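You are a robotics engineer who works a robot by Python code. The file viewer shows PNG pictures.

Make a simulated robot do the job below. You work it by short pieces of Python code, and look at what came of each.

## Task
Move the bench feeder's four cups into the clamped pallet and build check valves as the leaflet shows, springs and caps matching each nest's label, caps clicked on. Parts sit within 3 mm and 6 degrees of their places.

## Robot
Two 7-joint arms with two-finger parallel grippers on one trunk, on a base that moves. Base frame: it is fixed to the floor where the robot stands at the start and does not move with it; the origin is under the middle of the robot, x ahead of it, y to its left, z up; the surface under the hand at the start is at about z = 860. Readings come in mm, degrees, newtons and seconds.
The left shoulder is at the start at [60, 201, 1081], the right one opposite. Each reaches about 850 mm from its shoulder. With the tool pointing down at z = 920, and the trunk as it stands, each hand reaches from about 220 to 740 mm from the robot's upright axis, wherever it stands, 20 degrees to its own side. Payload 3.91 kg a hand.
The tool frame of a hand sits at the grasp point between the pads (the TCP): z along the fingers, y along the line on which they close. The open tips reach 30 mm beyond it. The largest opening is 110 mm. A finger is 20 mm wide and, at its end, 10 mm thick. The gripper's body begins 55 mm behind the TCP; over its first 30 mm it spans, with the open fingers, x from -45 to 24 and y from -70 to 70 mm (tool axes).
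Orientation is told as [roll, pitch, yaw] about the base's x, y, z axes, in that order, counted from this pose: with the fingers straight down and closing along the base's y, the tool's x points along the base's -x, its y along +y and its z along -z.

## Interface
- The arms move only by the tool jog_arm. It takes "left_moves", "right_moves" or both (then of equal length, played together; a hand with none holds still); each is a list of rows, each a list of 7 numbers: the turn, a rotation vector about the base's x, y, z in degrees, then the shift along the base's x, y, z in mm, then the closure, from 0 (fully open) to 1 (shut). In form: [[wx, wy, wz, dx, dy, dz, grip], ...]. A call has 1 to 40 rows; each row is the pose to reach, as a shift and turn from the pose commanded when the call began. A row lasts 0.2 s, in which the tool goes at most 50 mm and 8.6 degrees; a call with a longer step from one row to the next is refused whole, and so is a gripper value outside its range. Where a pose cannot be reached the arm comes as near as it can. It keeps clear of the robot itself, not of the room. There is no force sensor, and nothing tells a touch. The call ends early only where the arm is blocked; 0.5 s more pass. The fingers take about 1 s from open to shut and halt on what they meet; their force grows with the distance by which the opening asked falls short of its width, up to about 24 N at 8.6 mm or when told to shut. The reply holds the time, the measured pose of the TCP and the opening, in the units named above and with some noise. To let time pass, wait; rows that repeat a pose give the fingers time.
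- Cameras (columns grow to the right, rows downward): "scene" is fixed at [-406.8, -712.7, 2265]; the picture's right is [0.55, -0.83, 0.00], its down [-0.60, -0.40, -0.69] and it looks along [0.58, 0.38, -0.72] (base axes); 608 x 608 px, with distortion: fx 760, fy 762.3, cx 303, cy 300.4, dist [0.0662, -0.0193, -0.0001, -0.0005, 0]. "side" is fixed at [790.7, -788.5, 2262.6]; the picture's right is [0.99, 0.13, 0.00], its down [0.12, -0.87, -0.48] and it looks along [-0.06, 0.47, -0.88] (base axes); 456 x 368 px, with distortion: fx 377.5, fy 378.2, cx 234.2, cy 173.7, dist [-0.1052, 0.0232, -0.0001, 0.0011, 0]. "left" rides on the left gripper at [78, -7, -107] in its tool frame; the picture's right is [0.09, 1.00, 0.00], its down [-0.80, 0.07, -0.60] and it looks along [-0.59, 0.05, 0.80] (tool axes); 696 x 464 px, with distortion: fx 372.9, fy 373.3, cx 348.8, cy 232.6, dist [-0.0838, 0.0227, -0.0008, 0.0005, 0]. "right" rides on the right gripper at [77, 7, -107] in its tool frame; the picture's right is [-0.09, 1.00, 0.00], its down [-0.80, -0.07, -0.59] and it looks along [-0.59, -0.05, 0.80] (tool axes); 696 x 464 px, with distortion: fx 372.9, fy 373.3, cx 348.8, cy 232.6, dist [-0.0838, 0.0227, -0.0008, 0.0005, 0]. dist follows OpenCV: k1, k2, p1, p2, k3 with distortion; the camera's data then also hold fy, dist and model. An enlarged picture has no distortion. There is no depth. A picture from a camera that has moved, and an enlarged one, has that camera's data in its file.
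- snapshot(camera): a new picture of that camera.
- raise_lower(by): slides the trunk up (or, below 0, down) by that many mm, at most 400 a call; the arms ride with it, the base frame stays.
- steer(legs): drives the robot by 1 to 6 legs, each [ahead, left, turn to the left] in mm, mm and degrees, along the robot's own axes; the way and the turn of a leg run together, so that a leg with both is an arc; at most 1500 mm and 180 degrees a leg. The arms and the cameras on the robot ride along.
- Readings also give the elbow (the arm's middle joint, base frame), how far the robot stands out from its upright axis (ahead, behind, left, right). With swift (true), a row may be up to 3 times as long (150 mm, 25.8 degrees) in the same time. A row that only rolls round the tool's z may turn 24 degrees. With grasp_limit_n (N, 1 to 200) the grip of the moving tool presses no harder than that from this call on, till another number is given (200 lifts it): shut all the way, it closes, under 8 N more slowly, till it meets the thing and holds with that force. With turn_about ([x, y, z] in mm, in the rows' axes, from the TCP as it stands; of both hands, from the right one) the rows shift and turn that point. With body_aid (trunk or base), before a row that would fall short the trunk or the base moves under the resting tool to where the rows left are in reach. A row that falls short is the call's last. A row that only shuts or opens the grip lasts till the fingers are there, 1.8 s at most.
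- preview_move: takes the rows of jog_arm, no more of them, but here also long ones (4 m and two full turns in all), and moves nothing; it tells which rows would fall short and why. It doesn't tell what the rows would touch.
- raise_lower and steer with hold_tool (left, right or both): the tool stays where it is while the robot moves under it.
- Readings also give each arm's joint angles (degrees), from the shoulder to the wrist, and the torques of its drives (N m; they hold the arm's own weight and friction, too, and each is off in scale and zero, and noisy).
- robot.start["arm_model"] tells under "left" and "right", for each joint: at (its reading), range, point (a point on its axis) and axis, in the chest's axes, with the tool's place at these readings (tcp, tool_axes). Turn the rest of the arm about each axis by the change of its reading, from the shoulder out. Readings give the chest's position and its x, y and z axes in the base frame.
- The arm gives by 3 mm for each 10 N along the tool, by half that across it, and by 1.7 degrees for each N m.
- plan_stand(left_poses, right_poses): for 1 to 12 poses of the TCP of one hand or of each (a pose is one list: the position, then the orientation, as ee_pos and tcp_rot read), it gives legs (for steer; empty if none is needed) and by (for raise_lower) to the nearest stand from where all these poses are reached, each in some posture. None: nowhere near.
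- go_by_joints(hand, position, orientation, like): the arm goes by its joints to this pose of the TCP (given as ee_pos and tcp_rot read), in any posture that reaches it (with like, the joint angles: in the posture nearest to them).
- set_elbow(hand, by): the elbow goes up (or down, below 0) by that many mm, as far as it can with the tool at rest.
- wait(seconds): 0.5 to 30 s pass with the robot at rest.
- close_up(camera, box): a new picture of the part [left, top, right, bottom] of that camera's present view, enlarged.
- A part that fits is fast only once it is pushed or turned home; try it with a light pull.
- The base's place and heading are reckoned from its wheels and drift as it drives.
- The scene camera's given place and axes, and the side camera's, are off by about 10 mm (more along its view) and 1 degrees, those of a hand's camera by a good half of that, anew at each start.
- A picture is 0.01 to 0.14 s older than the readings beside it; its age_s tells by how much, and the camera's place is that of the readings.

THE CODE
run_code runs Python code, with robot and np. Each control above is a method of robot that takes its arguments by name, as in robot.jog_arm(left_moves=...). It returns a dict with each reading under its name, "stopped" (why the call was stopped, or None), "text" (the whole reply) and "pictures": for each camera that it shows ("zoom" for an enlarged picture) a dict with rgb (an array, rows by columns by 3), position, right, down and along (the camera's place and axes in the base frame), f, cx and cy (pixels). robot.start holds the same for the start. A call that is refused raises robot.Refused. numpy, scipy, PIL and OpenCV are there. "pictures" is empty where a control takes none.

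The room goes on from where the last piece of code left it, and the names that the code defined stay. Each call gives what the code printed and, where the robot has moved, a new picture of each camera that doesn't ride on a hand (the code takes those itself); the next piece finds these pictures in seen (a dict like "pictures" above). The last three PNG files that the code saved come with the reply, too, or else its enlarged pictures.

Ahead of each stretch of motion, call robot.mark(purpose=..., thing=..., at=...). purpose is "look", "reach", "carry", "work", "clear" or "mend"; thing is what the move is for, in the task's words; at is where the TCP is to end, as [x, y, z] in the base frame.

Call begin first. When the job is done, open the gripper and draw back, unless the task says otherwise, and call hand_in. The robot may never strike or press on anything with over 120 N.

Request:
begin()

```text
The code runs in /workdir/runs/start0.
clock: 0.0
left_ee_pos: [387.1, 319.5, 1131.5]
left_tcp_rot: [0.0, 0.0, 0.1]
left_opening: 110.1
left_joint angles: [2.0, 3.2, -2.1, 97.2, -20.3, 78.9, -0.2]
left_joint torques: [-2.72, -6.39, 1.31, -6.99, -0.1, -0.03, 0.0]
left_elbow: [81.2, 317.5, 1398.0]
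right_ee_pos: [444.5, -20.4, 1155.1]
right_tcp_rot: [-0.1, 0.1, 0.2]
right_opening: 110.1
right_joint angles: [-56.6, 33.5, -34.7, 77.3, 0.2, 82.9, 25.1]
right_joint torques: [-3.2, -14.12, -0.41, -7.5, 0.09, -0.05, 0.03]
right_elbow: [164.1, -150.4, 1400.3]
trunk travel left (down, up): [-525.0, 65.0]
robot x, y, heading: [0.1, -3.5, -0.1]
stands out: [495.0, 287.0, 390.0, 297.0]
chest position: [2.3, 1.2, 1079.9]
chest axes: [[1.0, 0.0, -0.0015], [0.0, 1.0, -0.0008], [0.0015, 0.0008, 1.0]]
at 0 s; pictures: scene, side
```

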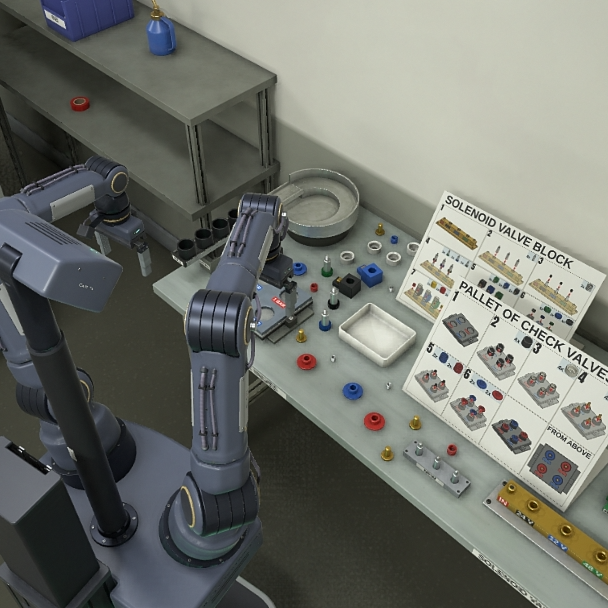

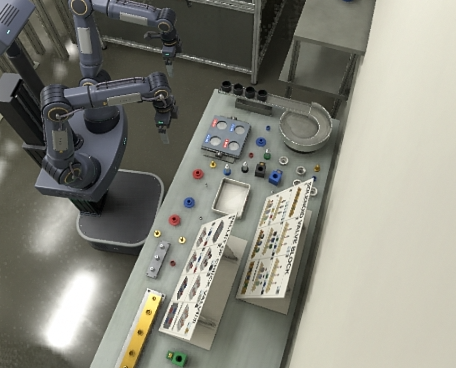

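```python
import numpy as np, cv2
from PIL import Image
print(robot.start.keys())
print(robot.start['arm_model'])
def save(p,name):
    Image.fromarray(p['rgb']).save(name)
z=robot.close_up(camera='scene',box=[400,270,608,520])
print(z['text'])
save(z['pictures']['zoom'],'leaf.png')
print({k:v for k,v in z['pictures']['zoom'].items() if k!='rgb'}, z['pictures']['zoom']['rgb'].shape)
z=robot.close_up(camera='scene',box=[230,200,430,400])
save(z['pictures']['zoom'],'b.png')
z=robot.close_up(camera='side',box=[180,70,340,230])
save(z['pictures']['zoom'],'c.png')
```

```text
dict_keys(['stopped', 'text', 'clock', 'left_ee_pos', 'left_tcp_rot', 'left_opening', 'left_joint angles', 'left_joint torques', 'left_elbow', 'right_ee_pos', 'right_tcp_rot', 'right_opening', 'right_joint angles', 'right_joint torques', 'right_elbow', 'trunk travel left (down, up)', 'robot x, y, heading', 'stands out', 'chest position', 'chest axes', 'pictures', 'arm_model'])
{'left': {'at': [1.99, 3.19, -2.06, 97.17, -20.28, 78.86, -0.23], 'range': [[-129.0, 129.0], [-84.0, 118.0], [-147.0, 147.0], [2.0, 152.0], [-164.0, 164.0], [-115.0, 115.0], [-172.0, 172.0]], 'point': [[58.6, 145.5, -150.8], [58.4, 200.5, 0.5], [63.9, 235.4, 95.5], [76.7, 316.6, 317.4], [174.7, 317.0, 298.3], [383.0, 317.9, 257.7], [383.1, 317.9, 187.7]], 'axis': [[-0.0014, 0.3422, 0.9397], [-0.0342, 0.9391, -0.342], [-0.0542, -0.3434, -0.9376], [-0.07, 0.938, -0.3395], [-0.9815, -0.004, 0.1913], [-0.004, 1.0, 0.0007], [-0.002, -0.0007, 1.0]], 'slides': [False, False, False, False, False, False, False], 'tcp': [383.4, 318.0, 52.7], 'tool_axes': [[-1.0, 0.0, -0.002], [0.0, 1.0, 0.0007], [0.002, 0.0007, -1.0]]}, 'right': {'at': [-56.6, 33.5, -34.69, 77.29, 0.24, 82.92, 25.08], 'range': [[-129.0, 129.0], [-84.0, 118.0], [-147.0, 147.0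], [2.0, 152.0], [-164.0, 164.0], [-115.0, 115.0], [-172.0, 172.0]], 'point': [[58.6, -147.0, -151.0], [58.4, -202.3, 0.1], [89.1, -187.4, 95.7], [160.7, -152.9, 318.5], [250.4, -110.8, 306.5], [441.1, -21.3, 280.9], [441.3, -21.2, 210.9]], 'axis': [[0.0014, 0.3437, -0.9391], [-0.8351, 0.517, 0.188], [0.3025, 0.1462, 0.9419], [-0.4251, 0.9051, -0.004], [0.8987, 0.4216, -0.1206], [-0.4247, 0.9053, 0.0001], [0.0025, 0.0013, -1.0]], 'slides': [False, False, False, False, False, False, False], 'tcp': [441.6, -21.0, 75.9], 'tool_axes': [[-1.0, -0.0009, -0.0025], [-0.0009, 1.0, 0.0013], [0.0025, 0.0013, -1.0]]}}
2.45 times; it has an f, cx and cy of its own
{'position': array([-406.8, -712.7, 2265. ]), 'right': array([ 0.5515, -0.8342,  0.    ]), 'down': array([-0.6032, -0.3988, -0.6907]), 'along': array([ 0.5762,  0.3809, -0.7231]), 'f': 1864.2, 'cx': -138.8, 'cy': 74.2, 'age_s': 0.107} (608, 608, 3)
at 0 s; pictures: leaf.png, b.png, c.png
```

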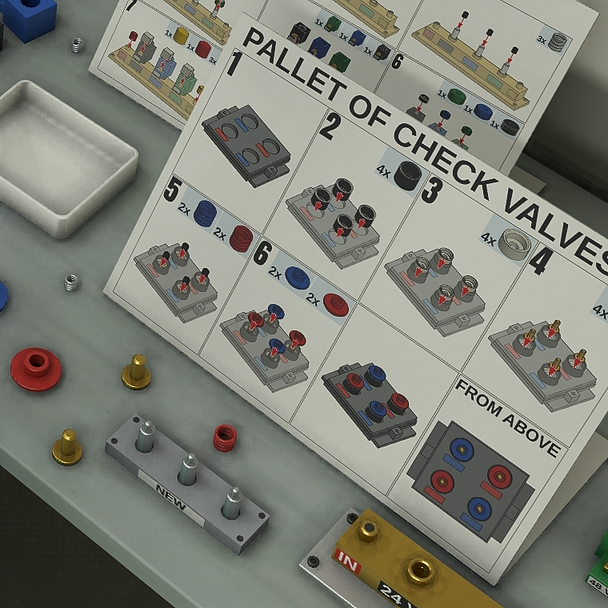

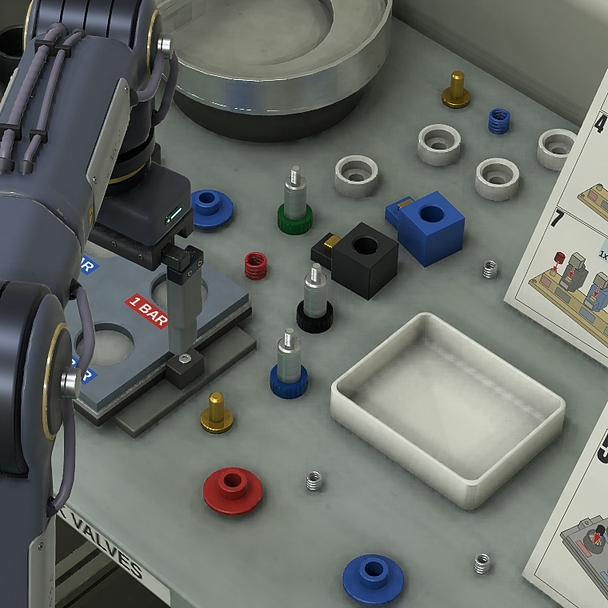

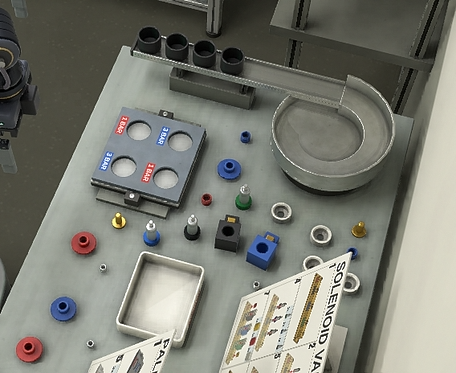

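```python
def cu(cam,box,name):
    z=robot.close_up(camera=cam,box=box)['pictures']['zoom']
    save(z,name); return z
cu('scene',[430,280,540,390],'a.png')
cu('scene',[508,310,608,430],'b.png')
cu('scene',[405,335,515,445],'c.png')
```

```text
at 0 s; pictures: a.png, b.png, c.png
```

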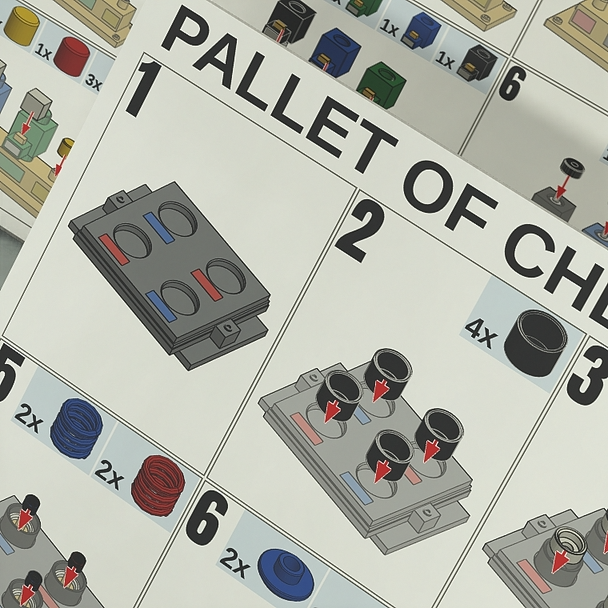

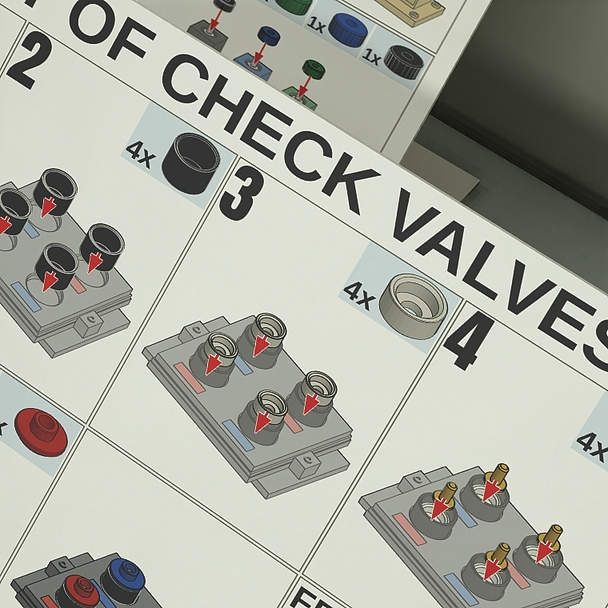

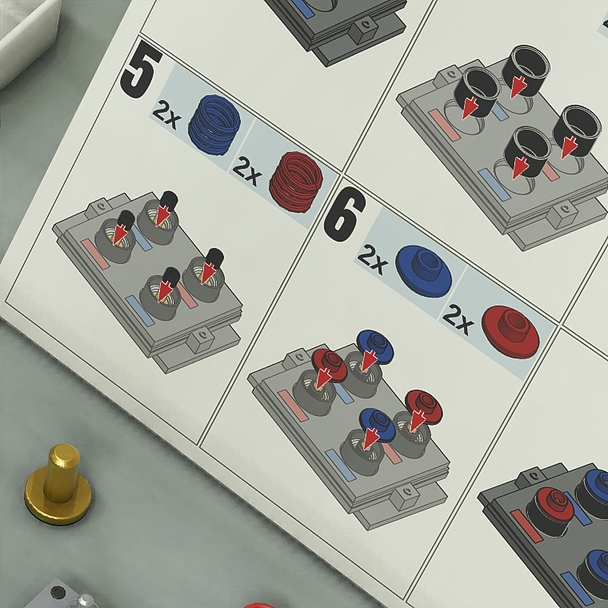

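```python
cu('scene',[485,405,595,515],'a.png')
L0=robot.snapshot(camera='left')['pictures']['left']; save(L0,'b.png')
R0=robot.snapshot(camera='right')['pictures']['right']; save(R0,'c.png')
print({k:v for k,v in L0.items() if k!='rgb'})
print({k:v for k,v in R0.items() if k!='rgb'})
print({k:v for k,v in robot.start['pictures']['scene'].items() if k!='rgb'})
```

```text
{'position': array([ 309.3,  313.4, 1238.2]), 'right': array([-0.0876,  0.9961, -0.0014]), 'down': array([0.8016, 0.0713, 0.5937]), 'along': array([ 0.5915,  0.0509, -0.8047]), 'f': 372.9, 'cx': 348.8, 'cy': 232.6, 'fy': 373.3, 'dist': array([-0.0838,  0.0227, -0.0008,  0.0005,  0.    ]), 'model': 'radial', 'age_s': 0.13}
{'position': array([ 366. ,  -12. , 1263.1]), 'right': array([ 0.0864,  0.9962, -0.0015]), 'down': array([ 0.8024, -0.0687,  0.5927]), 'along': array([ 0.5904, -0.0525, -0.8054]), 'f': 372.9, 'cx': 348.8, 'cy': 232.6, 'fy': 373.3, 'dist': array([-0.0838,  0.0227, -0.0008,  0.0005,  0.    ]), 'model': 'radial', 'age_s': 0.129}
{'position': array([-406.8, -712.7, 2265. ]), 'right': array([ 0.5515, -0.8342,  0.    ]), 'down': array([-0.6032, -0.3988, -0.6907]), 'along': array([ 0.5762,  0.3809, -0.7231]), 'f': 760.0, 'cx': 303.0, 'cy': 300.4, 'fy': 762.3, 'dist': array([ 0.0662, -0.0193, -0.0001, -0.0005,  0.    ]), 'model': 'radial', 'age_s': 0.107}
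at 0 s; pictures: a.png, b.png, c.png
```

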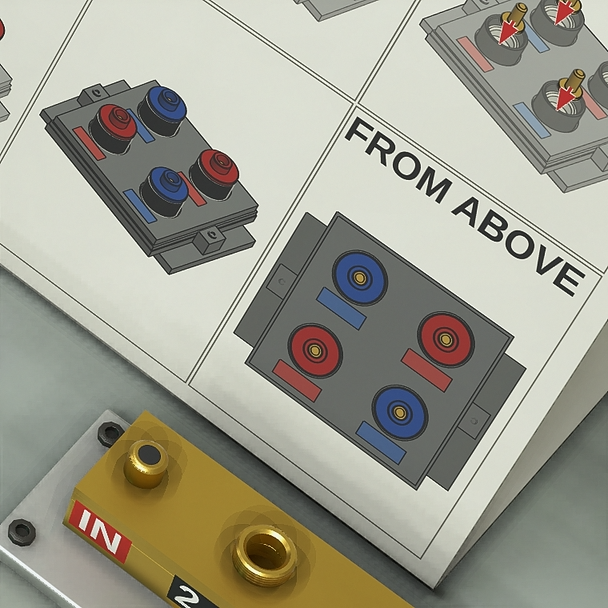

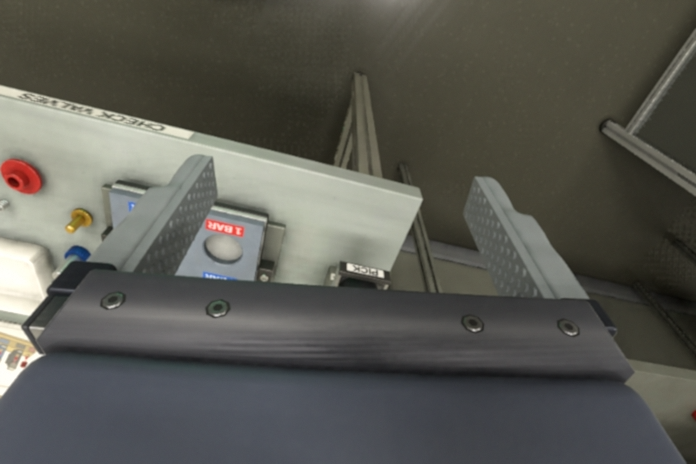

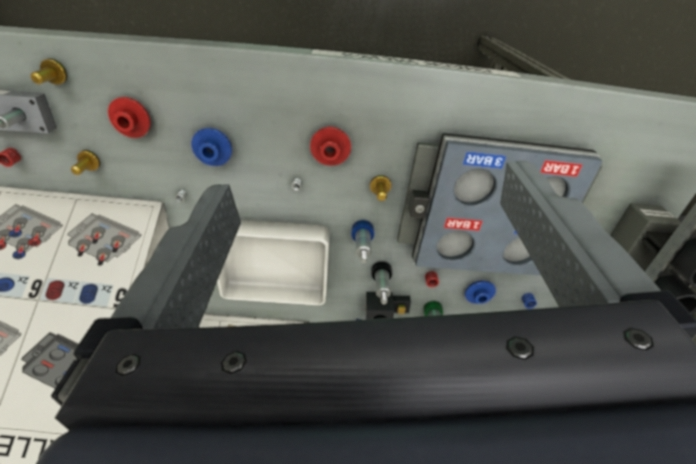

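```python
cu('side',[200,70,280,150],'a.png')
cu('side',[250,130,330,210],'b.png')
cu('side',[140,160,240,290],'c.png')
```

```text
at 0 s; pictures: a.png, b.png, c.png
```

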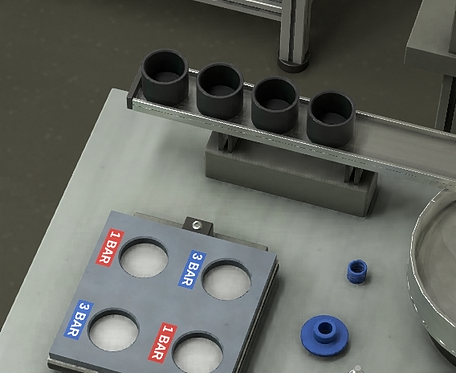

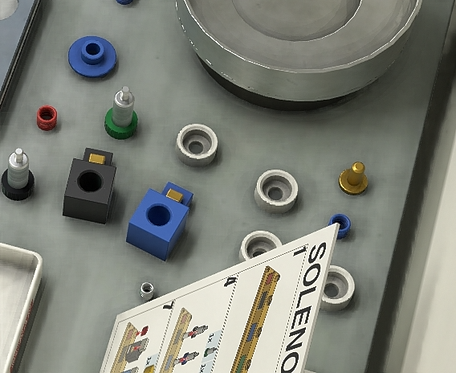

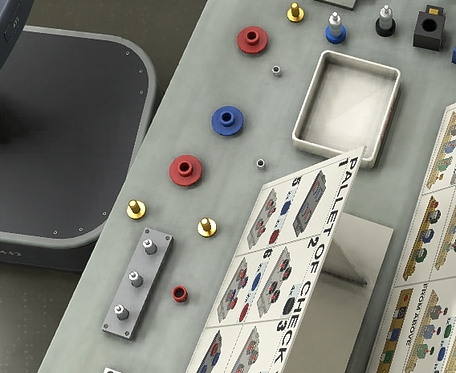

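```python
cu('scene',[160,185,265,290],'a.png')
cu('scene',[335,205,440,310],'b.png')
cu('scene',[340,370,470,500],'c.png')
```

```text
at 0 s; pictures: a.png, b.png, c.png
```

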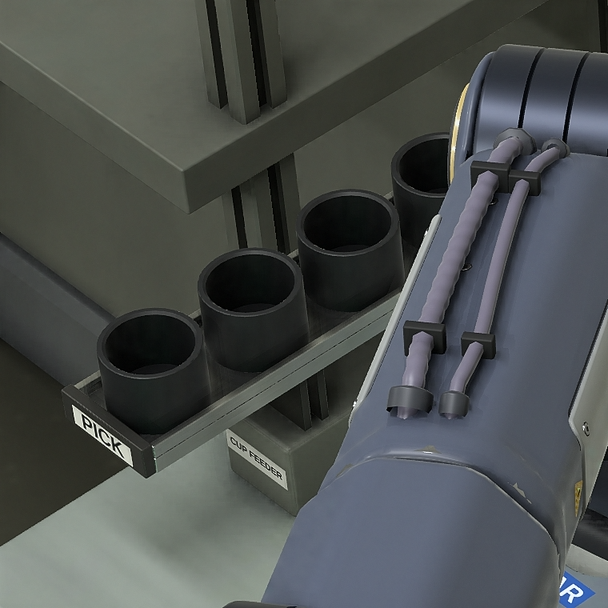

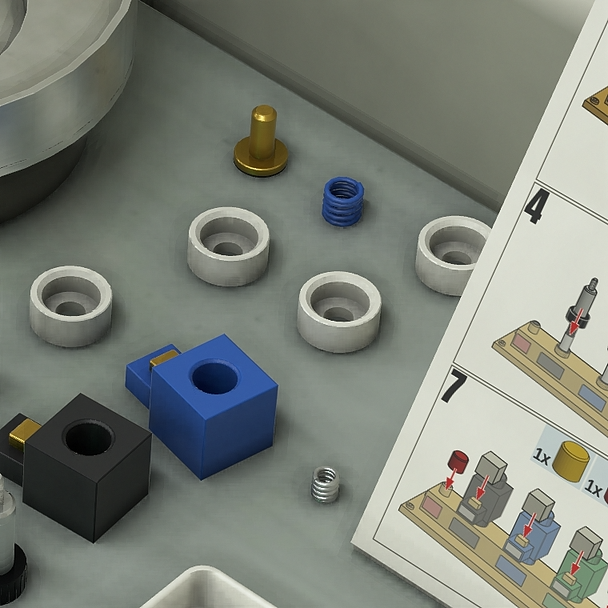

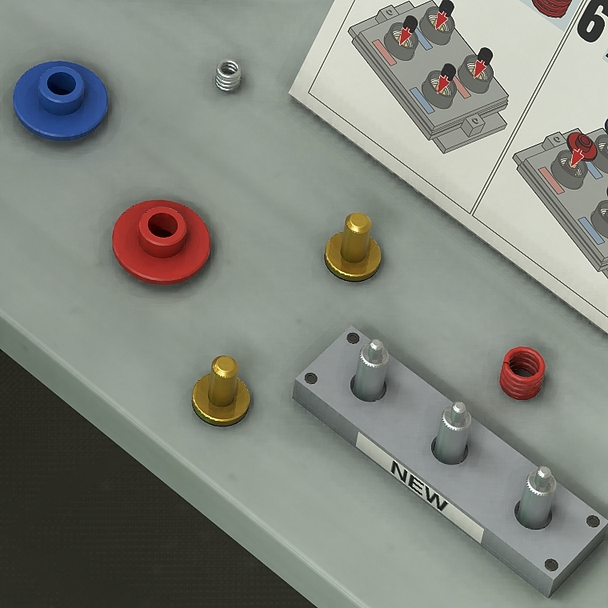

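```python
from scipy.spatial.transform import Rotation as Rot
from scipy.optimize import least_squares
np.set_printoptions(precision=2,suppress=True,linewidth=160)
def Kd(p):
    K=np.array([[p['f'],0,p['cx']],[0,p.get('fy',p['f']),p['cy']],[0,0,1.]])
    return K,np.array(p.get('dist',np.zeros(5)),float)
def camR(p):
    M=np.array([p['right'],p['down'],p['along']],float).T
    U,_,V=np.linalg.svd(M); return U@V
def norm_uv(p,uv):
    K,d=Kd(p)
    return cv2.undistortPoints(np.array(uv,float).reshape(-1,1,2),K,d).reshape(-1,2)
def ray(p,uv):
    n=norm_uv(p,uv)[0]; r=camR(p)@np.array([n[0],n[1],1]); return np.array(p['position'],float),r/np.linalg.norm(r)
def proj(p,P):
    K,d=Kd(p); Pc=(np.array(P,float).reshape(-1,3)-p['position'])@camR(p)
    return cv2.projectPoints(Pc,np.zeros(3),np.zeros(3),K,d)[0].reshape(-1,2)
def onz(p,uv,z):
    o,r=ray(p,uv); return o+r*(z-o[2])/r[2]
def tri(obs):
    A=np.zeros((3,3));b=np.zeros(3)
    rs=[ray(p,uv) for p,uv in obs]
    for o,r in rs:
        M=np.eye(3)-np.outer(r,r);A+=M;b+=M@o
    P=np.linalg.solve(A,b)
    return P,[round(float(np.linalg.norm(np.cross(P-o,r))),1) for o,r in rs]
S0=robot.start['pictures']['scene'];D0=robot.start['pictures']['side']
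pts={'redcapA':[(306,360),(198,173),(330,148)],
'bluecapA':[(353,388),(189,201),(211,149)],
'redcapB':[(374,418),(174,218),(127,120)],
'popA':[(301,331),(213,161),(381,194)],
'popB':[(388,448),(157,231),(37,78)],
'popC':[(416,417),(182,237),(76,171)],
'redsprA':[(314,285),(251,154),(432,282)],
'redsprB':[(452,447),(173,262),(5,160)],
'bluecapB':[(299,266),(261,140),(482,294)]}
for k,v in pts.items():
    print(k,tri([(S0,v[0]),(D0,v[1])]),tri([(S0,v[0]),(D0,v[1]),(R0,v[2])]),onz(R0,v[2],875))
cu('right',[400,110,620,300],'a.png')
cu('right',[280,100,480,300],'b.png')
cu('right',[0,30,260,230],'c.png')
```

```text
redcapA (array([542.23, -81.02, 885.49]), [15.3, 15.3]) (array([544.77, -62.86, 860.29]), [24.9, 12.5, 14.3]) [532.54 -48.03 875.  ]
bluecapA (array([ 529.63, -214.64,  890.35]), [17.0, 17.0]) (array([ 532.51, -199.81,  862.53]), [25.1, 15.8, 12.3]) [ 521.15 -181.7   875.  ]
redcapB (array([ 484.83, -294.04,  890.12]), [17.4, 17.4]) (array([ 486.57, -282.93,  865.49]), [23.6, 16.5, 10.4]) [ 478.42 -265.1   875.  ]
popA (array([597.58, -29.27, 905.32]), [16.8, 16.8]) (array([600.76,  -8.7 , 879.55]), [27.4, 13.1, 16.0]) [596.48   6.26 875.  ]
popB (array([ 431.76, -357.27,  894.92]), [17.6, 17.6]) (array([ 430.55, -350.49,  877.57]), [21.7, 16.6, 9.1]) [ 424.4  -343.53  875.  ]
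popC (array([ 532.1 , -369.76,  898.5 ]), [18.6, 18.6]) (array([ 534.38, -362.38,  878.65]), [22.5, 18.1, 7.7]) [ 531.43 -355.86  875.  ]
redsprA (array([749.9 ,  30.68, 899.03]), [15.5, 15.5]) (array([757.14,  56.18, 871.34]), [28.7, 10.7, 19.7]) [748.66  74.44 875.  ]
redsprB (array([ 514.73, -465.29,  884.89]), [18.6, 18.6]) (array([ 516.47, -459.62,  865.39]), [22.2, 18.1, 7.5]) [ 508.32 -438.6   875.  ]
bluecapB (array([784.57, 100.91, 903.56]), [17.5, 17.5]) (array([791.07, 130.23, 873.75]), [32.7, 10.9, 22.9]) [780.62 150.69 875.  ]
at 0 s; pictures: a.png, b.png, c.png
```

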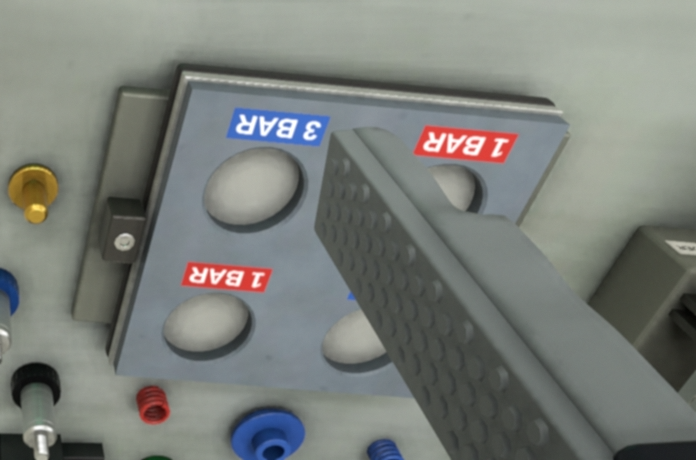

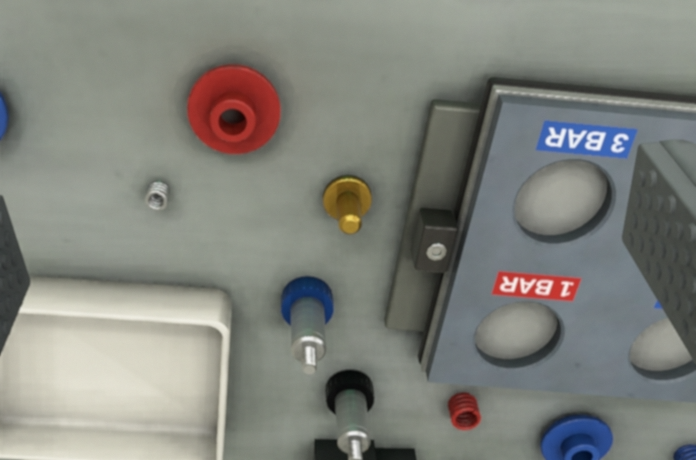

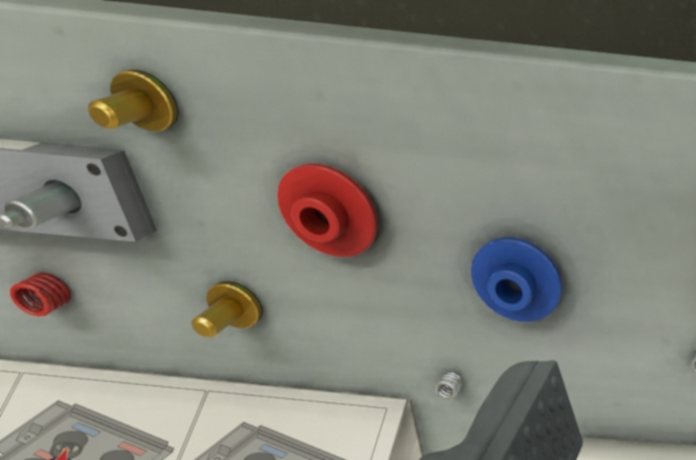

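```python
Z={}
def zz(cam,box,key,fn=None):
    z=robot.close_up(camera=cam,box=box)['pictures']['zoom']; z['cam']=cam; Z[key]=z
    if fn: save(z,fn)
    return z
for cam,box,key in [('scene',[400,270,608,520],'s_leaf'),('scene',[230,200,430,400],'s_mid'),('scene',[160,185,265,290],'s_feed'),('scene',[335,205,440,310],'s_far'),('scene',[340,370,470,500],'s_right'),
  ('side',[200,70,280,150],'d_feed'),('side',[250,130,330,210],'d_far'),('side',[140,160,240,290],'d_right'),
  ('right',[400,110,620,300],'r_pal'),('right',[280,100,480,300],'r_mid'),('right',[0,30,260,230],'r_right')]:
    zz(cam,box,key)
zz('scene',[245,250,350,355],'s_pal','a.png')
zz('side',[190,115,270,185],'d_pal','b.png')
zz('left',[60,160,320,320],'l_pal','c.png')
```

```text
at 0 s; pictures: a.png, b.png, c.png
```

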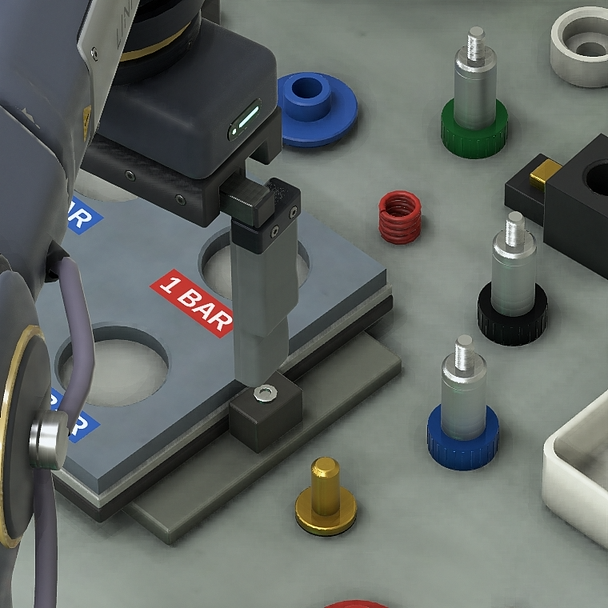

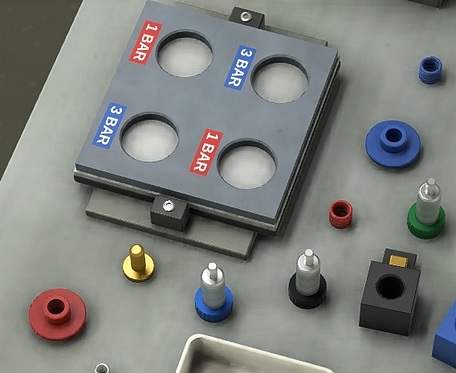

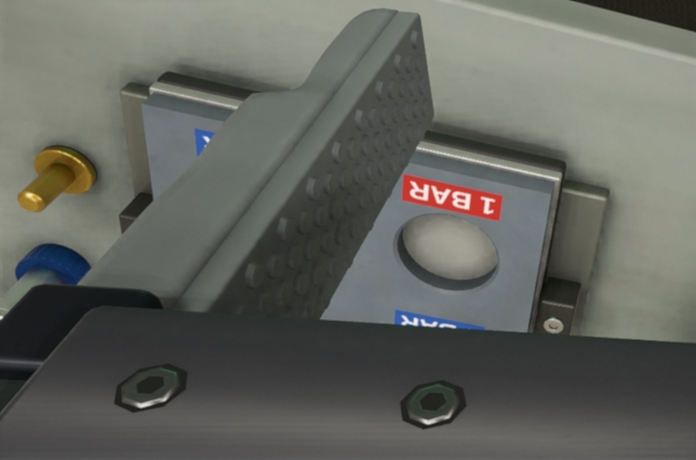

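```python
zz('scene',[70,185,175,290],'s_lg','a.png')
zz('side',[130,15,230,155],'d_g','b.png')
zz('side',[20,60,200,270],'d_rob','c.png')
```

```text
at 0 s; pictures: a.png, b.png, c.png
```

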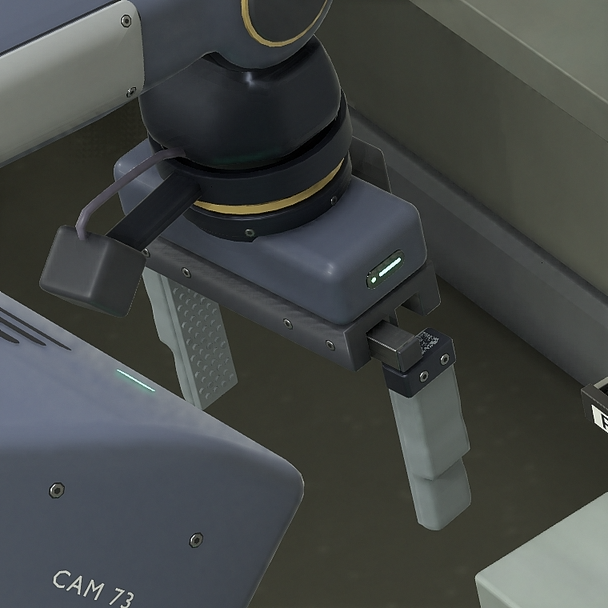

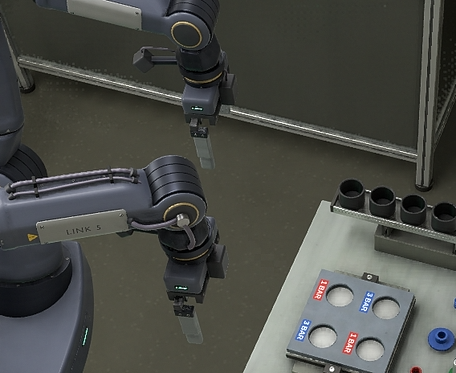

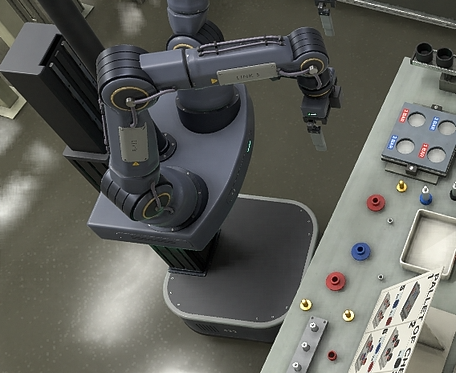

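```python
OBS={
's_pal':dict(clampR=(265,393),popA=(324,465),redsprA=(400,203),bluecapB=(307,85),gpin=(476,31),kpin=(515,216),bpin=(464,340),palNR=(100,478),palFR=(386,267),nestNR=(112,366),nestFR=(255,263)),
'd_pal':dict(clampR=(168,206),clampL=(246,15),popA=(137,249),redsprA=(341,209),bluecapB=(393,134),gpin=(431,182),kpin=(308,253),bpin=(212,266),redcapA=(56,306),bluesprA=(431,65),palNR=(76,164),palFR=(275,220),nestNL=(185,52),nestFL=(280,79),nestNR=(150,136),nestFR=(247,164)),
'r_mid':dict(redcapA=(232,119),popA=(350,225),clampR=(436,251),bpin=(310,367),redsprA=(466,417),palFR=(429,380),nestNR=(564,200),nestFR=(519,334)),
'r_pal':dict(bluecapB=(271,449),bluesprA=(388,462),nestFL=(366,340)),
'l_pal':dict(popA=(31,200),clampL=(553,325),nestNL=(446,251)),
'r_right':dict(popB=(103,113),popC=(204,326),redcapB=(314,220),bluecapA=(509,290),redsprB=(32,298)),
's_right':dict(bluecapA=(61,83),redcapB=(163,224),popC=(357,221),popB=(224,364),redsprB=(523,360)),
'd_right':dict(bluecapA=(227,117),redcapB=(184,166),popB=(133,203),popC=(206,222),redsprB=(180,291)),
's_far':dict(seat1=(70,289),seat2=(229,231),seat3=(339,296),seat4=(456,239),popD=(264,112),bluesprB=(343,189),bcoil=(215,376),kcoil=(88,438)),
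'd_far':dict(seat1=(197,140),seat2=(276,186),seat3=(262,246),seat4=(334,283),popD=(358,166),bluesprB=(341,221),bcoil=(158,215),kcoil=(89,181)),
's_feed':dict(cup1=(150,343),cup2=(251,282),cup3=(348,222)),
'd_feed':dict(cup1=(165,66),cup2=(220,80),cup3=(274,94),cup4=(331,108)),
's_mid':dict(redcapA=(232,480)),
's_lg':dict(ltip=(446,516)),
'd_g':dict(ltip=(208,166),rtip=(194,342)),
}
OBS['s_pal']['rtip']=(263,377)
known=dict(ltip=np.array([387.1,319.5-62,1101.5]),rtip=np.array([444.5,-20.4-62,1125.1]))
cams=['scene','side','left','right']
def corr(p,c):
    q=dict(p); R=camR(p); q['position']=np.array(p['position'])+R@c[3:]
    R2=R@Rot.from_rotvec(np.radians(c[:3])).as_matrix()
    q['right'],q['down'],q['along']=R2.T; return q
names=sorted({n for o in OBS.values() for n in o})
P0={}
for n in names:
    ob=[(Z[k],o[n]) for k,o in OBS.items() if n in o]
    P0[n]=tri(ob)[0] if len({p['cam'] for p,_ in ob})>1 else onz(*ob[0],950)
groups=[['popA','popB','popC','popD'],['redcapA','redcapB','bluecapA','bluecapB'],['redsprA','redsprB','bluesprA','bluesprB'],['seat1','seat2','seat3','seat4'],['nestNL','nestNR','nestFL','nestFR','palNR','palFR'],['gpin','kpin','bpin'],['clampL','clampR'],['cup1','cup2','cup3','cup4']]
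def res(x):
    C={c:x[6*i:6*i+6] for i,c in enumerate(cams)}
    P={n:x[24+3*i:27+3*i] for i,n in enumerate(names)}
    r=[]
    for k,o in OBS.items():
        q=corr(Z[k],C[Z[k]['cam']])
        for n,uv in o.items():
            r+=list((proj(q,P[n])[0]-uv)/(1.5 if 'tip' not in n else 4))
    for c in cams:
        s=1 if c in('scene','side') else .6
        r+=list(C[c]/(s*np.array([.7,.7,.7,8,8,12])))
    for n,v in known.items(): r+=list((P[n]-v)/2)
    for g in groups:
        zm=np.mean([P[n][2] for n in g]); r+=[(P[n][2]-zm)/(.3 if 'cup' not in g[0] else 2) for n in g]
    return np.array(r)
x0=np.r_[np.zeros(24),np.concatenate([P0[n] for n in names])]
s=least_squares(res,x0,loss='soft_l1')
CC={c:s.x[6*i:6*i+6] for i,c in enumerate(cams)}
PM={n:s.x[24+3*i:27+3*i] for i,n in enumerate(names)}
print(s.cost,np.abs(s.fun).max());print(CC)
for n in names: print(n,PM[n])
```

```text
13.680555143046448 1.7652905647242698
{'scene': array([ 0.21, -0.99, -0.26, -4.23, -1.27, 16.31]), 'side': array([-0.  , -0.09,  0.1 ,  0.38, -1.27, -6.41]), 'left': array([-0.04, -0.02, -0.11,  3.05,  1.41, -5.68]), 'right': array([-0.43, -0.23, -0.08, -8.47, -1.2 ,  4.65])}
bcoil [859.68 -42.32 897.96]
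bluecapA [ 524.17 -192.89  880.74]
bluecapB [784.64 137.53 880.78]
bluesprA [808.92 215.89 874.98]
bluesprB [1024.26  -15.74  874.98]
bpin [657.69 -30.04 924.05]
clampL [648.92 235.06 891.76]
clampR [611.48  39.05 891.73]
cup1 [602.27 350.01 982.63]
cup2 [657.29 339.13 982.76]
cup3 [711.34 328.06 983.79]
cup4 [766.59 318.31 983.05]
gpin [818.56  68.64 924.05]
kcoil [795.44 -16.01 897.68]
kpin [730.24  -8.61 924.08]
ltip [ 387.25  257.74 1101.74]
nestFL [686.04 171.81 894.12]
nestFR [669.43  85.31 894.08]
nestNL [602.91 187.18 894.13]
nestNR [586.14 100.7  894.06]
palFR [698.94  36.66 894.1 ]
palNR [532.18  66.87 894.13]
popA [593.26  -3.66 889.71]
popB [ 424.51 -339.6   889.71]
popC [ 526.55 -351.77  889.66]
popD [1035.95   35.17  889.69]
redcapA [535.53 -58.27 880.75]
redcapB [ 480.62 -275.42  880.76]
redsprA [750.18  63.87 875.04]
redsprB [ 510.34 -446.5   875.02]
rtip [ 444.35  -82.68 1124.77]
seat1 [890.42  51.9  878.25]
seat2 [965.15  11.74 878.26]
seat3 [955.17 -52.46 878.24]
seat4 [1019.41  -78.63  878.21]
at 0 s; pictures: none, as the robot has not moved
```

```python
def cz(k): return corr(Z[k],CC[Z[k]['cam']])
Sc=corr(S0,CC['scene']);Dc=corr(D0,CC['side'])
print('table corner',tri([(cz('s_lg'),(476,576)),(cz('d_feed'),(114,89))]))
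for uv in [(215,89),(160,226),(97,360)]: print('edge',onz(Dc,uv,860))
print('far corner',onz(Dc,(348,119),860),onz(Dc,(290,360),860))
print('sol leaflet topleft',tri([(Sc,(445,191)),(Dc,(314,177))]))
print('sol leaflet botleft',tri([(cz('s_far'),(352,545)),(cz('d_far'),(116,316))]))
print('sol leaflet topright',tri([(Sc,(606,273)),(Dc,(284,296))]))
print('chk leaflet topleft',tri([(Sc,(460,279)),(Dc,(236,213))]))
print('chk leaflet botleft',tri([(Sc,(403,390)),(Dc,(203,224))]))
print('shelf corner',tri([(Sc,(193,119)),(Dc,(294,38))]),tri([(Sc,(277,76)),(Dc,(366,52))]))
for uv in [(305,203),(323,227),(280,330)]:pass
zz('scene',[255,150,375,270],'s_bowl','a.png')
zz('side',[260,80,360,160],'d_bowl','b.png')
zz('scene',[0,330,330,608],'s_rob','c.png')
```

```text
table corner (array([534.76, 426.1 , 854.17]), [0.4, 0.4])
edge [533.67 419.52 860.  ]
edge [ 426.19 -304.95  860.  ]
edge [ 312.4  -820.53  860.  ]
far corner [1175.49  323.5   860.  ] [ 971.88 -725.81  860.  ]
sol leaflet topleft (array([ 981.37, -154.21, 1123.06]), [2.8, 2.8])
sol leaflet botleft (array([ 832.63, -130.05,  864.11]), [0.1, 0.1])
sol leaflet topright (array([ 906.9 , -565.6 , 1130.47]), [0.5, 0.5])
chk leaflet topleft (array([ 732.02, -318.35, 1121.45]), [0.9, 0.9])
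chk leaflet botleft (array([ 594.89, -279.46,  862.32]), [4.8, 4.8])
shelf corner (array([ 878.05,  533.77, 1124.1 ]), [4.5, 4.5]) (array([1190.6 ,  487.85, 1121.15]), [1.9, 1.9])
at 0 s; pictures: a.png, b.png, c.png
```

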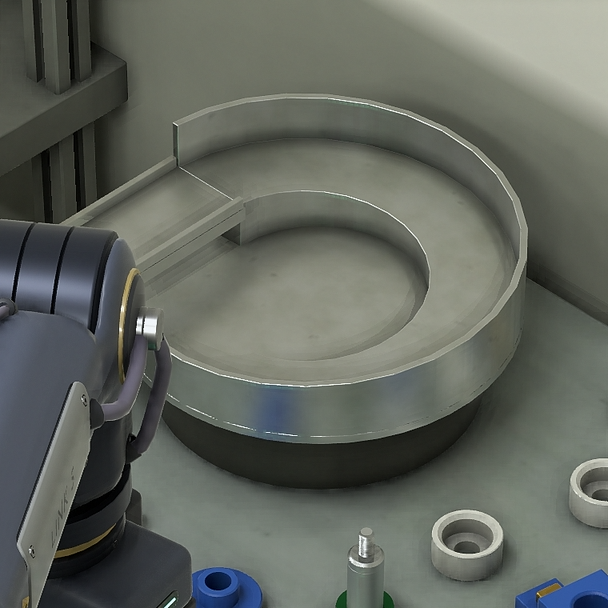

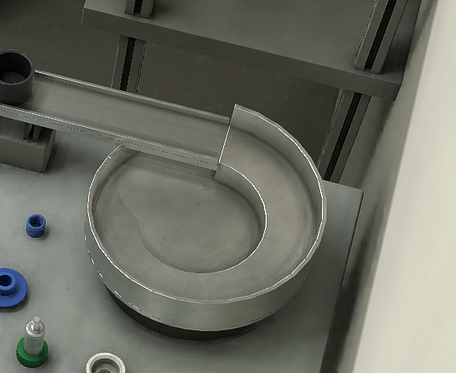

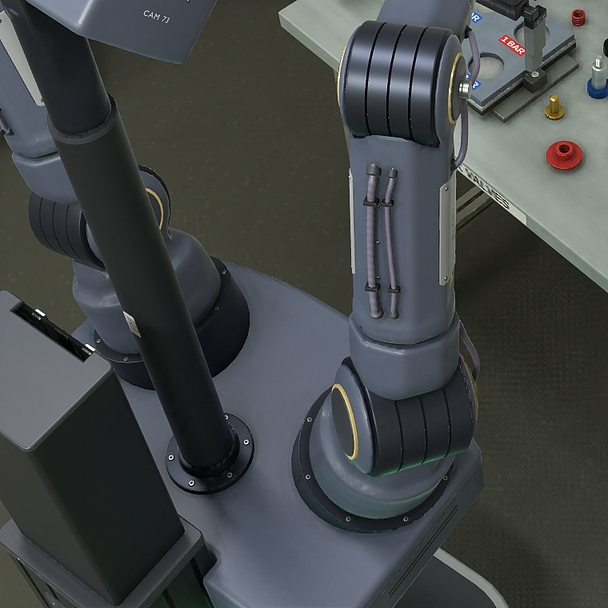

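```python
zz('side',[80,100,170,260],'d_deck','a.png')
zz('scene',[130,420,290,600],'s_deck','b.png')
print(tri([(cz('s_rob'),(483,487)),(cz('d_rob'),(205,245))]))
for z in (800,850,900,950): print(z,onz(cz('d_rob'),(252,115),z),onz(cz('s_rob'),(300,280),z))
for z in (200,250,300): print(z,onz(cz('d_rob'),(318,225),z),onz(cz('d_rob'),(285,310),z))
r=robot.plan_stand(left_poses=[[1036,35,900,0,0,-10]]);print(r['text'])
r=robot.plan_stand(right_poses=[[1036,35,900,0,0,-10],[1019,-78,895,0,0,-10]]);print(r['text'])
r=robot.plan_stand(right_poses=[[1036,35,900,0,-20,-10],[1019,-78,895,0,-20,-10]]);print(r['text'])
```

```text
(array([ 134.21, -218.44,  829.97]), [7.2, 7.2])
800 [129.61 207.33 800.  ] [236.11 132.   800.  ]
850 [152.14 173.36 850.  ] [214.27 103.31 850.  ]
900 [174.66 139.4  900.  ] [192.43  74.61 900.  ]
950 [197.19 105.44 950.  ] [170.59  45.92 950.  ]
200 [225.2  172.58 200.  ] [ 185.11 -154.22  200.  ]
250 [238.88 149.31 250.  ] [ 199.76 -169.6   250.  ]
300 [252.56 126.04 300.  ] [ 214.41 -184.97  300.  ]
legs: [[375.0, 0.0, 0.0], [0.0, 0.0, -60.0]]
by: -200.0
legs: [[375.0, 0.0, 0.0], [0.0, 0.0, 60.0]]
by: -200.0
legs: [[375.0, 75.0, 0.0], [0.0, 0.0, 30.0]]
by: -200.0
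at 0 s; pictures: scene, side, a.png, b.png
```

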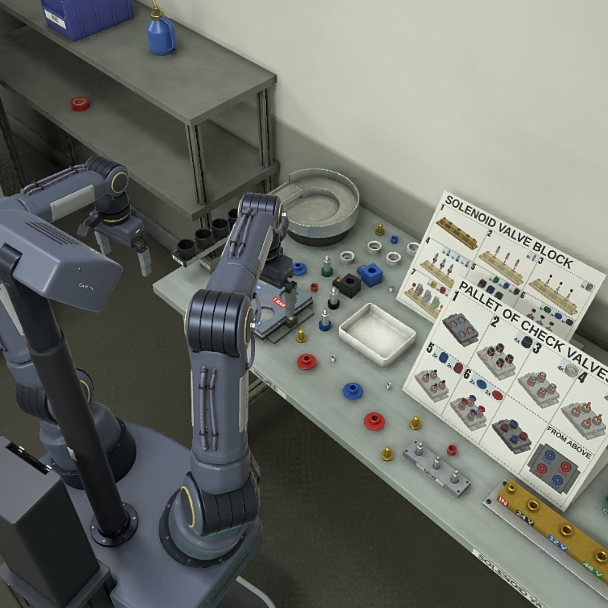

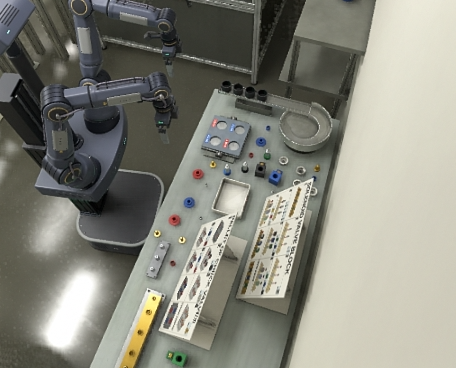

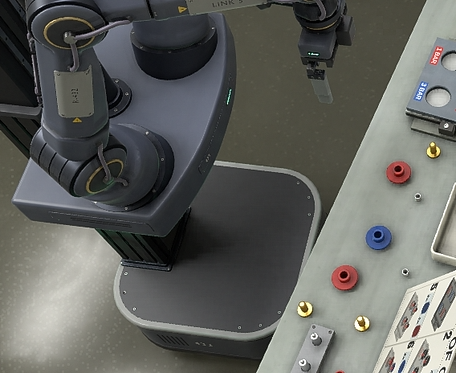

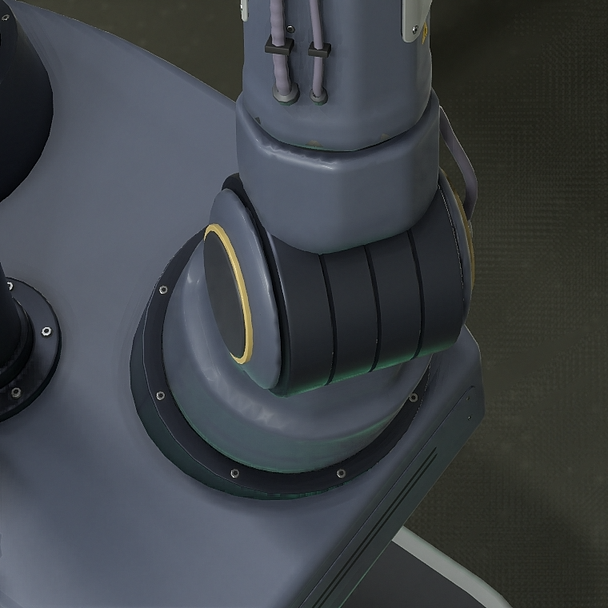

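```python
from scipy.ndimage import map_coordinates, gaussian_filter
def circ(c,r,n=90,a0=0,a1=360):
    a=np.radians(np.linspace(a0,a1,n)); return np.array(c)+r*np.c_[np.cos(a),np.sin(a),0*a]
def overlay(p,circs,crop=None,scale=2,lines=()):
    im=p['rgb'].copy()
    im=cv2.resize(im,None,fx=scale,fy=scale,interpolation=cv2.INTER_CUBIC)
    cols=[(255,0,0),(0,255,0),(0,255,255),(255,255,0),(255,0,255),(255,128,0)]
    for i,(c,r) in enumerate(circs):
        uv=(proj(p,circ(c,r,48))+.5)*scale-.5
        for q in uv: cv2.circle(im,tuple(np.round(q*16).astype(int)),12,cols[i%6],-1,cv2.LINE_AA,4)
    for L in lines:
        uv=(proj(p,L)+.5)*scale-.5
        cv2.polylines(im,[np.round(uv*16).astype(np.int32)],False,(255,255,0),1,cv2.LINE_AA,4)
    if crop is not None:
        l,t,r_,b=[int(v*scale) for v in crop]; im=im[max(t,0):b,max(l,0):r_]
    return im
def around(p,P,half,circs,size=400,lines=()):
    uv=proj(p,P)[0]; d=(np.array(P)-p['position'])@camR(p)[:,2]; h=half*p['f']/d
    sc=size/(2*h)
    M=np.array([[sc,0,size/2-sc*uv[0]],[0,sc,size/2-sc*uv[1]]])
    im=cv2.warpAffine(p['rgb'],M,(size,size),flags=cv2.INTER_CUBIC)
    cols=[(255,0,0),(0,255,0),(0,255,255),(255,255,0),(255,0,255),(255,128,0)]
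    for i,(c,r) in enumerate(circs):
        for q in proj(p,circ(c,r,37))*sc+M[:,2]: cv2.circle(im,tuple(np.round(q*16).astype(int)),16,cols[i%6],-1,cv2.LINE_AA,4)
    for L in lines:
        cv2.polylines(im,[np.round((proj(p,L)*sc+M[:,2])*16).astype(np.int32)],False,(255,255,0),1,cv2.LINE_AA,4)
    return im
def grid(ims,n,fn):
    while len(ims)%n: ims=ims+[np.zeros_like(ims[0])]
    Image.fromarray(np.vstack([np.hstack(ims[i:i+n]) for i in range(0,len(ims),n)])).save(fn)
dz=lambda P,d: np.array(P)+[0,0,d]
def show(n,keys,spec,half=38):
    P=PM[n]; return [around(cz(k),dz(P,-8),half,[(dz(P,d),r) for d,r in spec]) for k in keys]
ims=show('cup1',['s_feed','d_feed'],[(0,23),(0,19),(-36,23),(-30,19)],45)+show('seat2',['s_far','d_far'],[(0,18),(0,14),(-18,18),(-10,7)])+show('nestNR',['s_pal','r_pal'],[(0,25),(-10,25)],45)
grid(ims,3,'a.png')
ims=show('popA',['s_pal','r_mid'],[(0,4),(-2,5.5),(-23,12),(-29,12)],28)+show('redsprB',['s_right','r_right'],[(0,9.5),(0,6.5),(-15,9.5)],22)+show('redcapB',['s_right','r_right'],[(0,10.5),(0,6),(-10,10.5),(-10,23),(-20,19)],32)
grid(ims,3,'b.png')
```

```text
at 0 s; pictures: a.png, b.png
```

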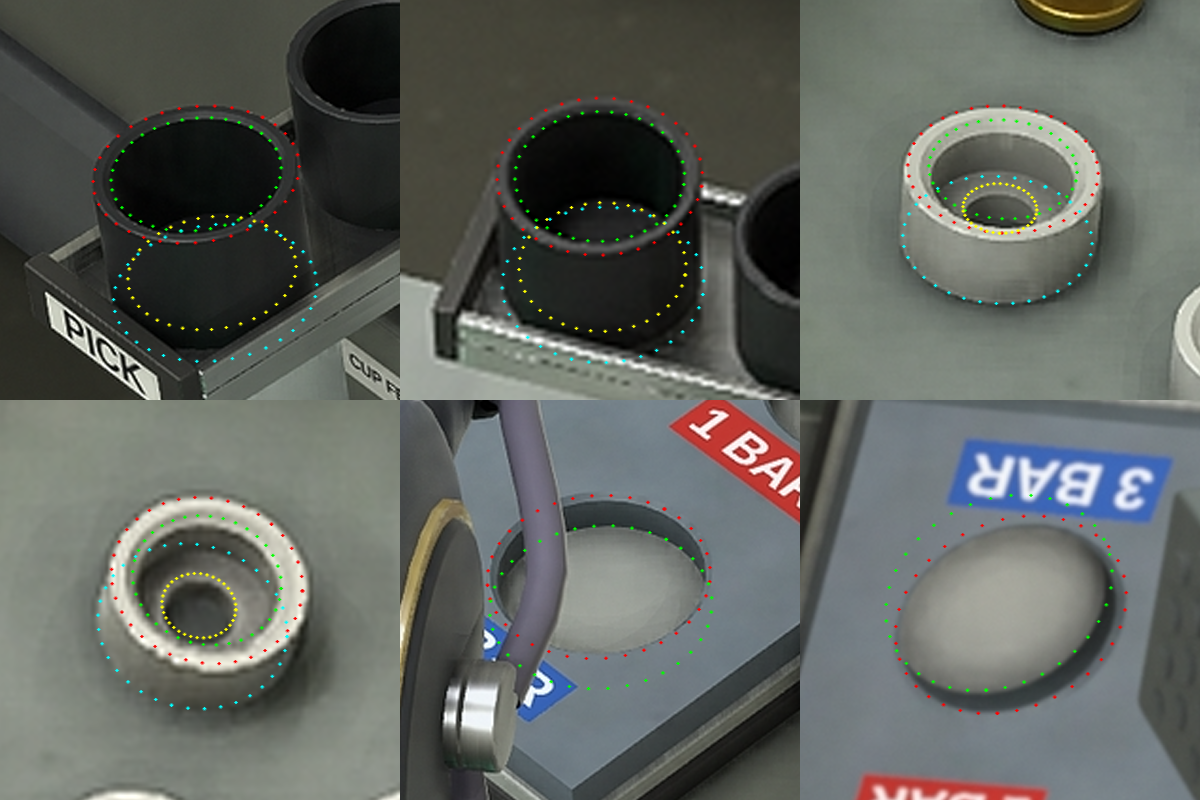

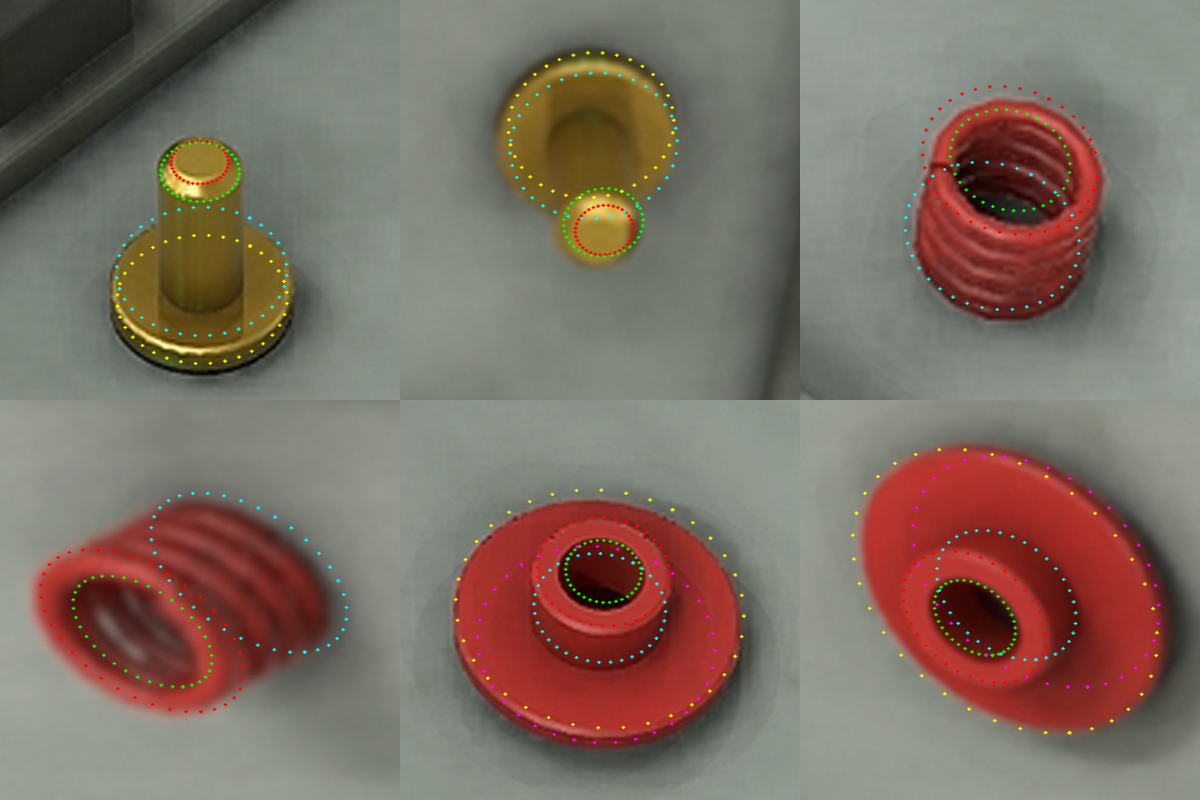

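```python
th=np.radians(-10.5); U=np.array([np.cos(th),np.sin(th),0]); V=np.array([-np.sin(th),np.cos(th),0])
tv=lambda P: np.array([np.dot(P,U),np.dot(P,V),P[2]])
P=tri([(cz('s_bowl'),(175,122)),(cz('d_bowl'),(235,104))]);print('bowl end top',P,tv(P[0]))
P=tri([(cz('s_bowl'),(243,198)),(cz('d_bowl'),(221,163))]);print('bowl inner',P,tv(P[0]))
Lc=corr(L0,CC['left']);Rc=corr(R0,CC['right'])
print('leg',tv(onz(Lc,(359,75),0)),tv(onz(Rc,(483,40),0)))
sp=[(527,250),(480,150),(400,106),(300,95),(470,350),(380,378),(290,383),(200,368),(510,305)]
dp=[(326,215),(310,160),(270,118),(300,268),(250,295),(200,303),(140,285),(100,245),(88,205),(105,160)]
def rb(x):
    r=[]
    for k,ps in (('s_bowl',sp),('d_bowl',dp)):
        for uv in ps:
            z=x[3]
            for _ in range(3):
                P=onz(cz(k),uv,z); z=x[3]+x[4]*np.arctan2(P[1]-x[1],P[0]-x[0]) if P[1]<x[1] or P[0]>x[0] else x[3]-x[4]*np.pi
            r.append(np.hypot(*(P[:2]-x[:2]))-x[2])
    return r
s=least_squares(rb,[1010,200,115,970,5]);print(s.x,tv(np.r_[s.x[:2],0]),s.fun)
# deck
for a,b in [((484,411),(160,230)),((480,352),(152,212))]:
    print('deck corner',tri([(cz('s_deck'),a),(cz('d_deck'),b)]))
zz('side',[95,95,155,195],'d_deck2','a.png')
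zz('side',[135,65,205,145],'d_rw','b.png')
zz('scene',[205,180,335,340],'s_rw','c.png')
```

```text
bowl end top (array([987.12, 304.37, 978.36]), [0.3, 0.3]) [915.13 479.16 978.36]
bowl inner (array([980.34, 254.09, 951.1 ]), [0.9, 0.9]) [917.62 428.49 951.1 ]
leg [519.18 473.7    0.  ] [518.97 472.43   0.  ]
[966.55 194.34 110.8  968.88   7.18] [914.95 367.23   0.  ] [-0.6  -0.49  1.14 -1.87  6.24  0.   -2.51  0.52  2.23  0.67 -0.59  2.55 -1.18 -3.59 -0.52 -0.36 -1.49 -0.1  -0.06]
deck corner (array([ 127.13, -228.09,  852.15]), [4.3, 4.3])
deck corner (array([ 131.68, -223.54,  913.56]), [6.5, 6.5])
at 0 s; pictures: a.png, b.png, c.png
```

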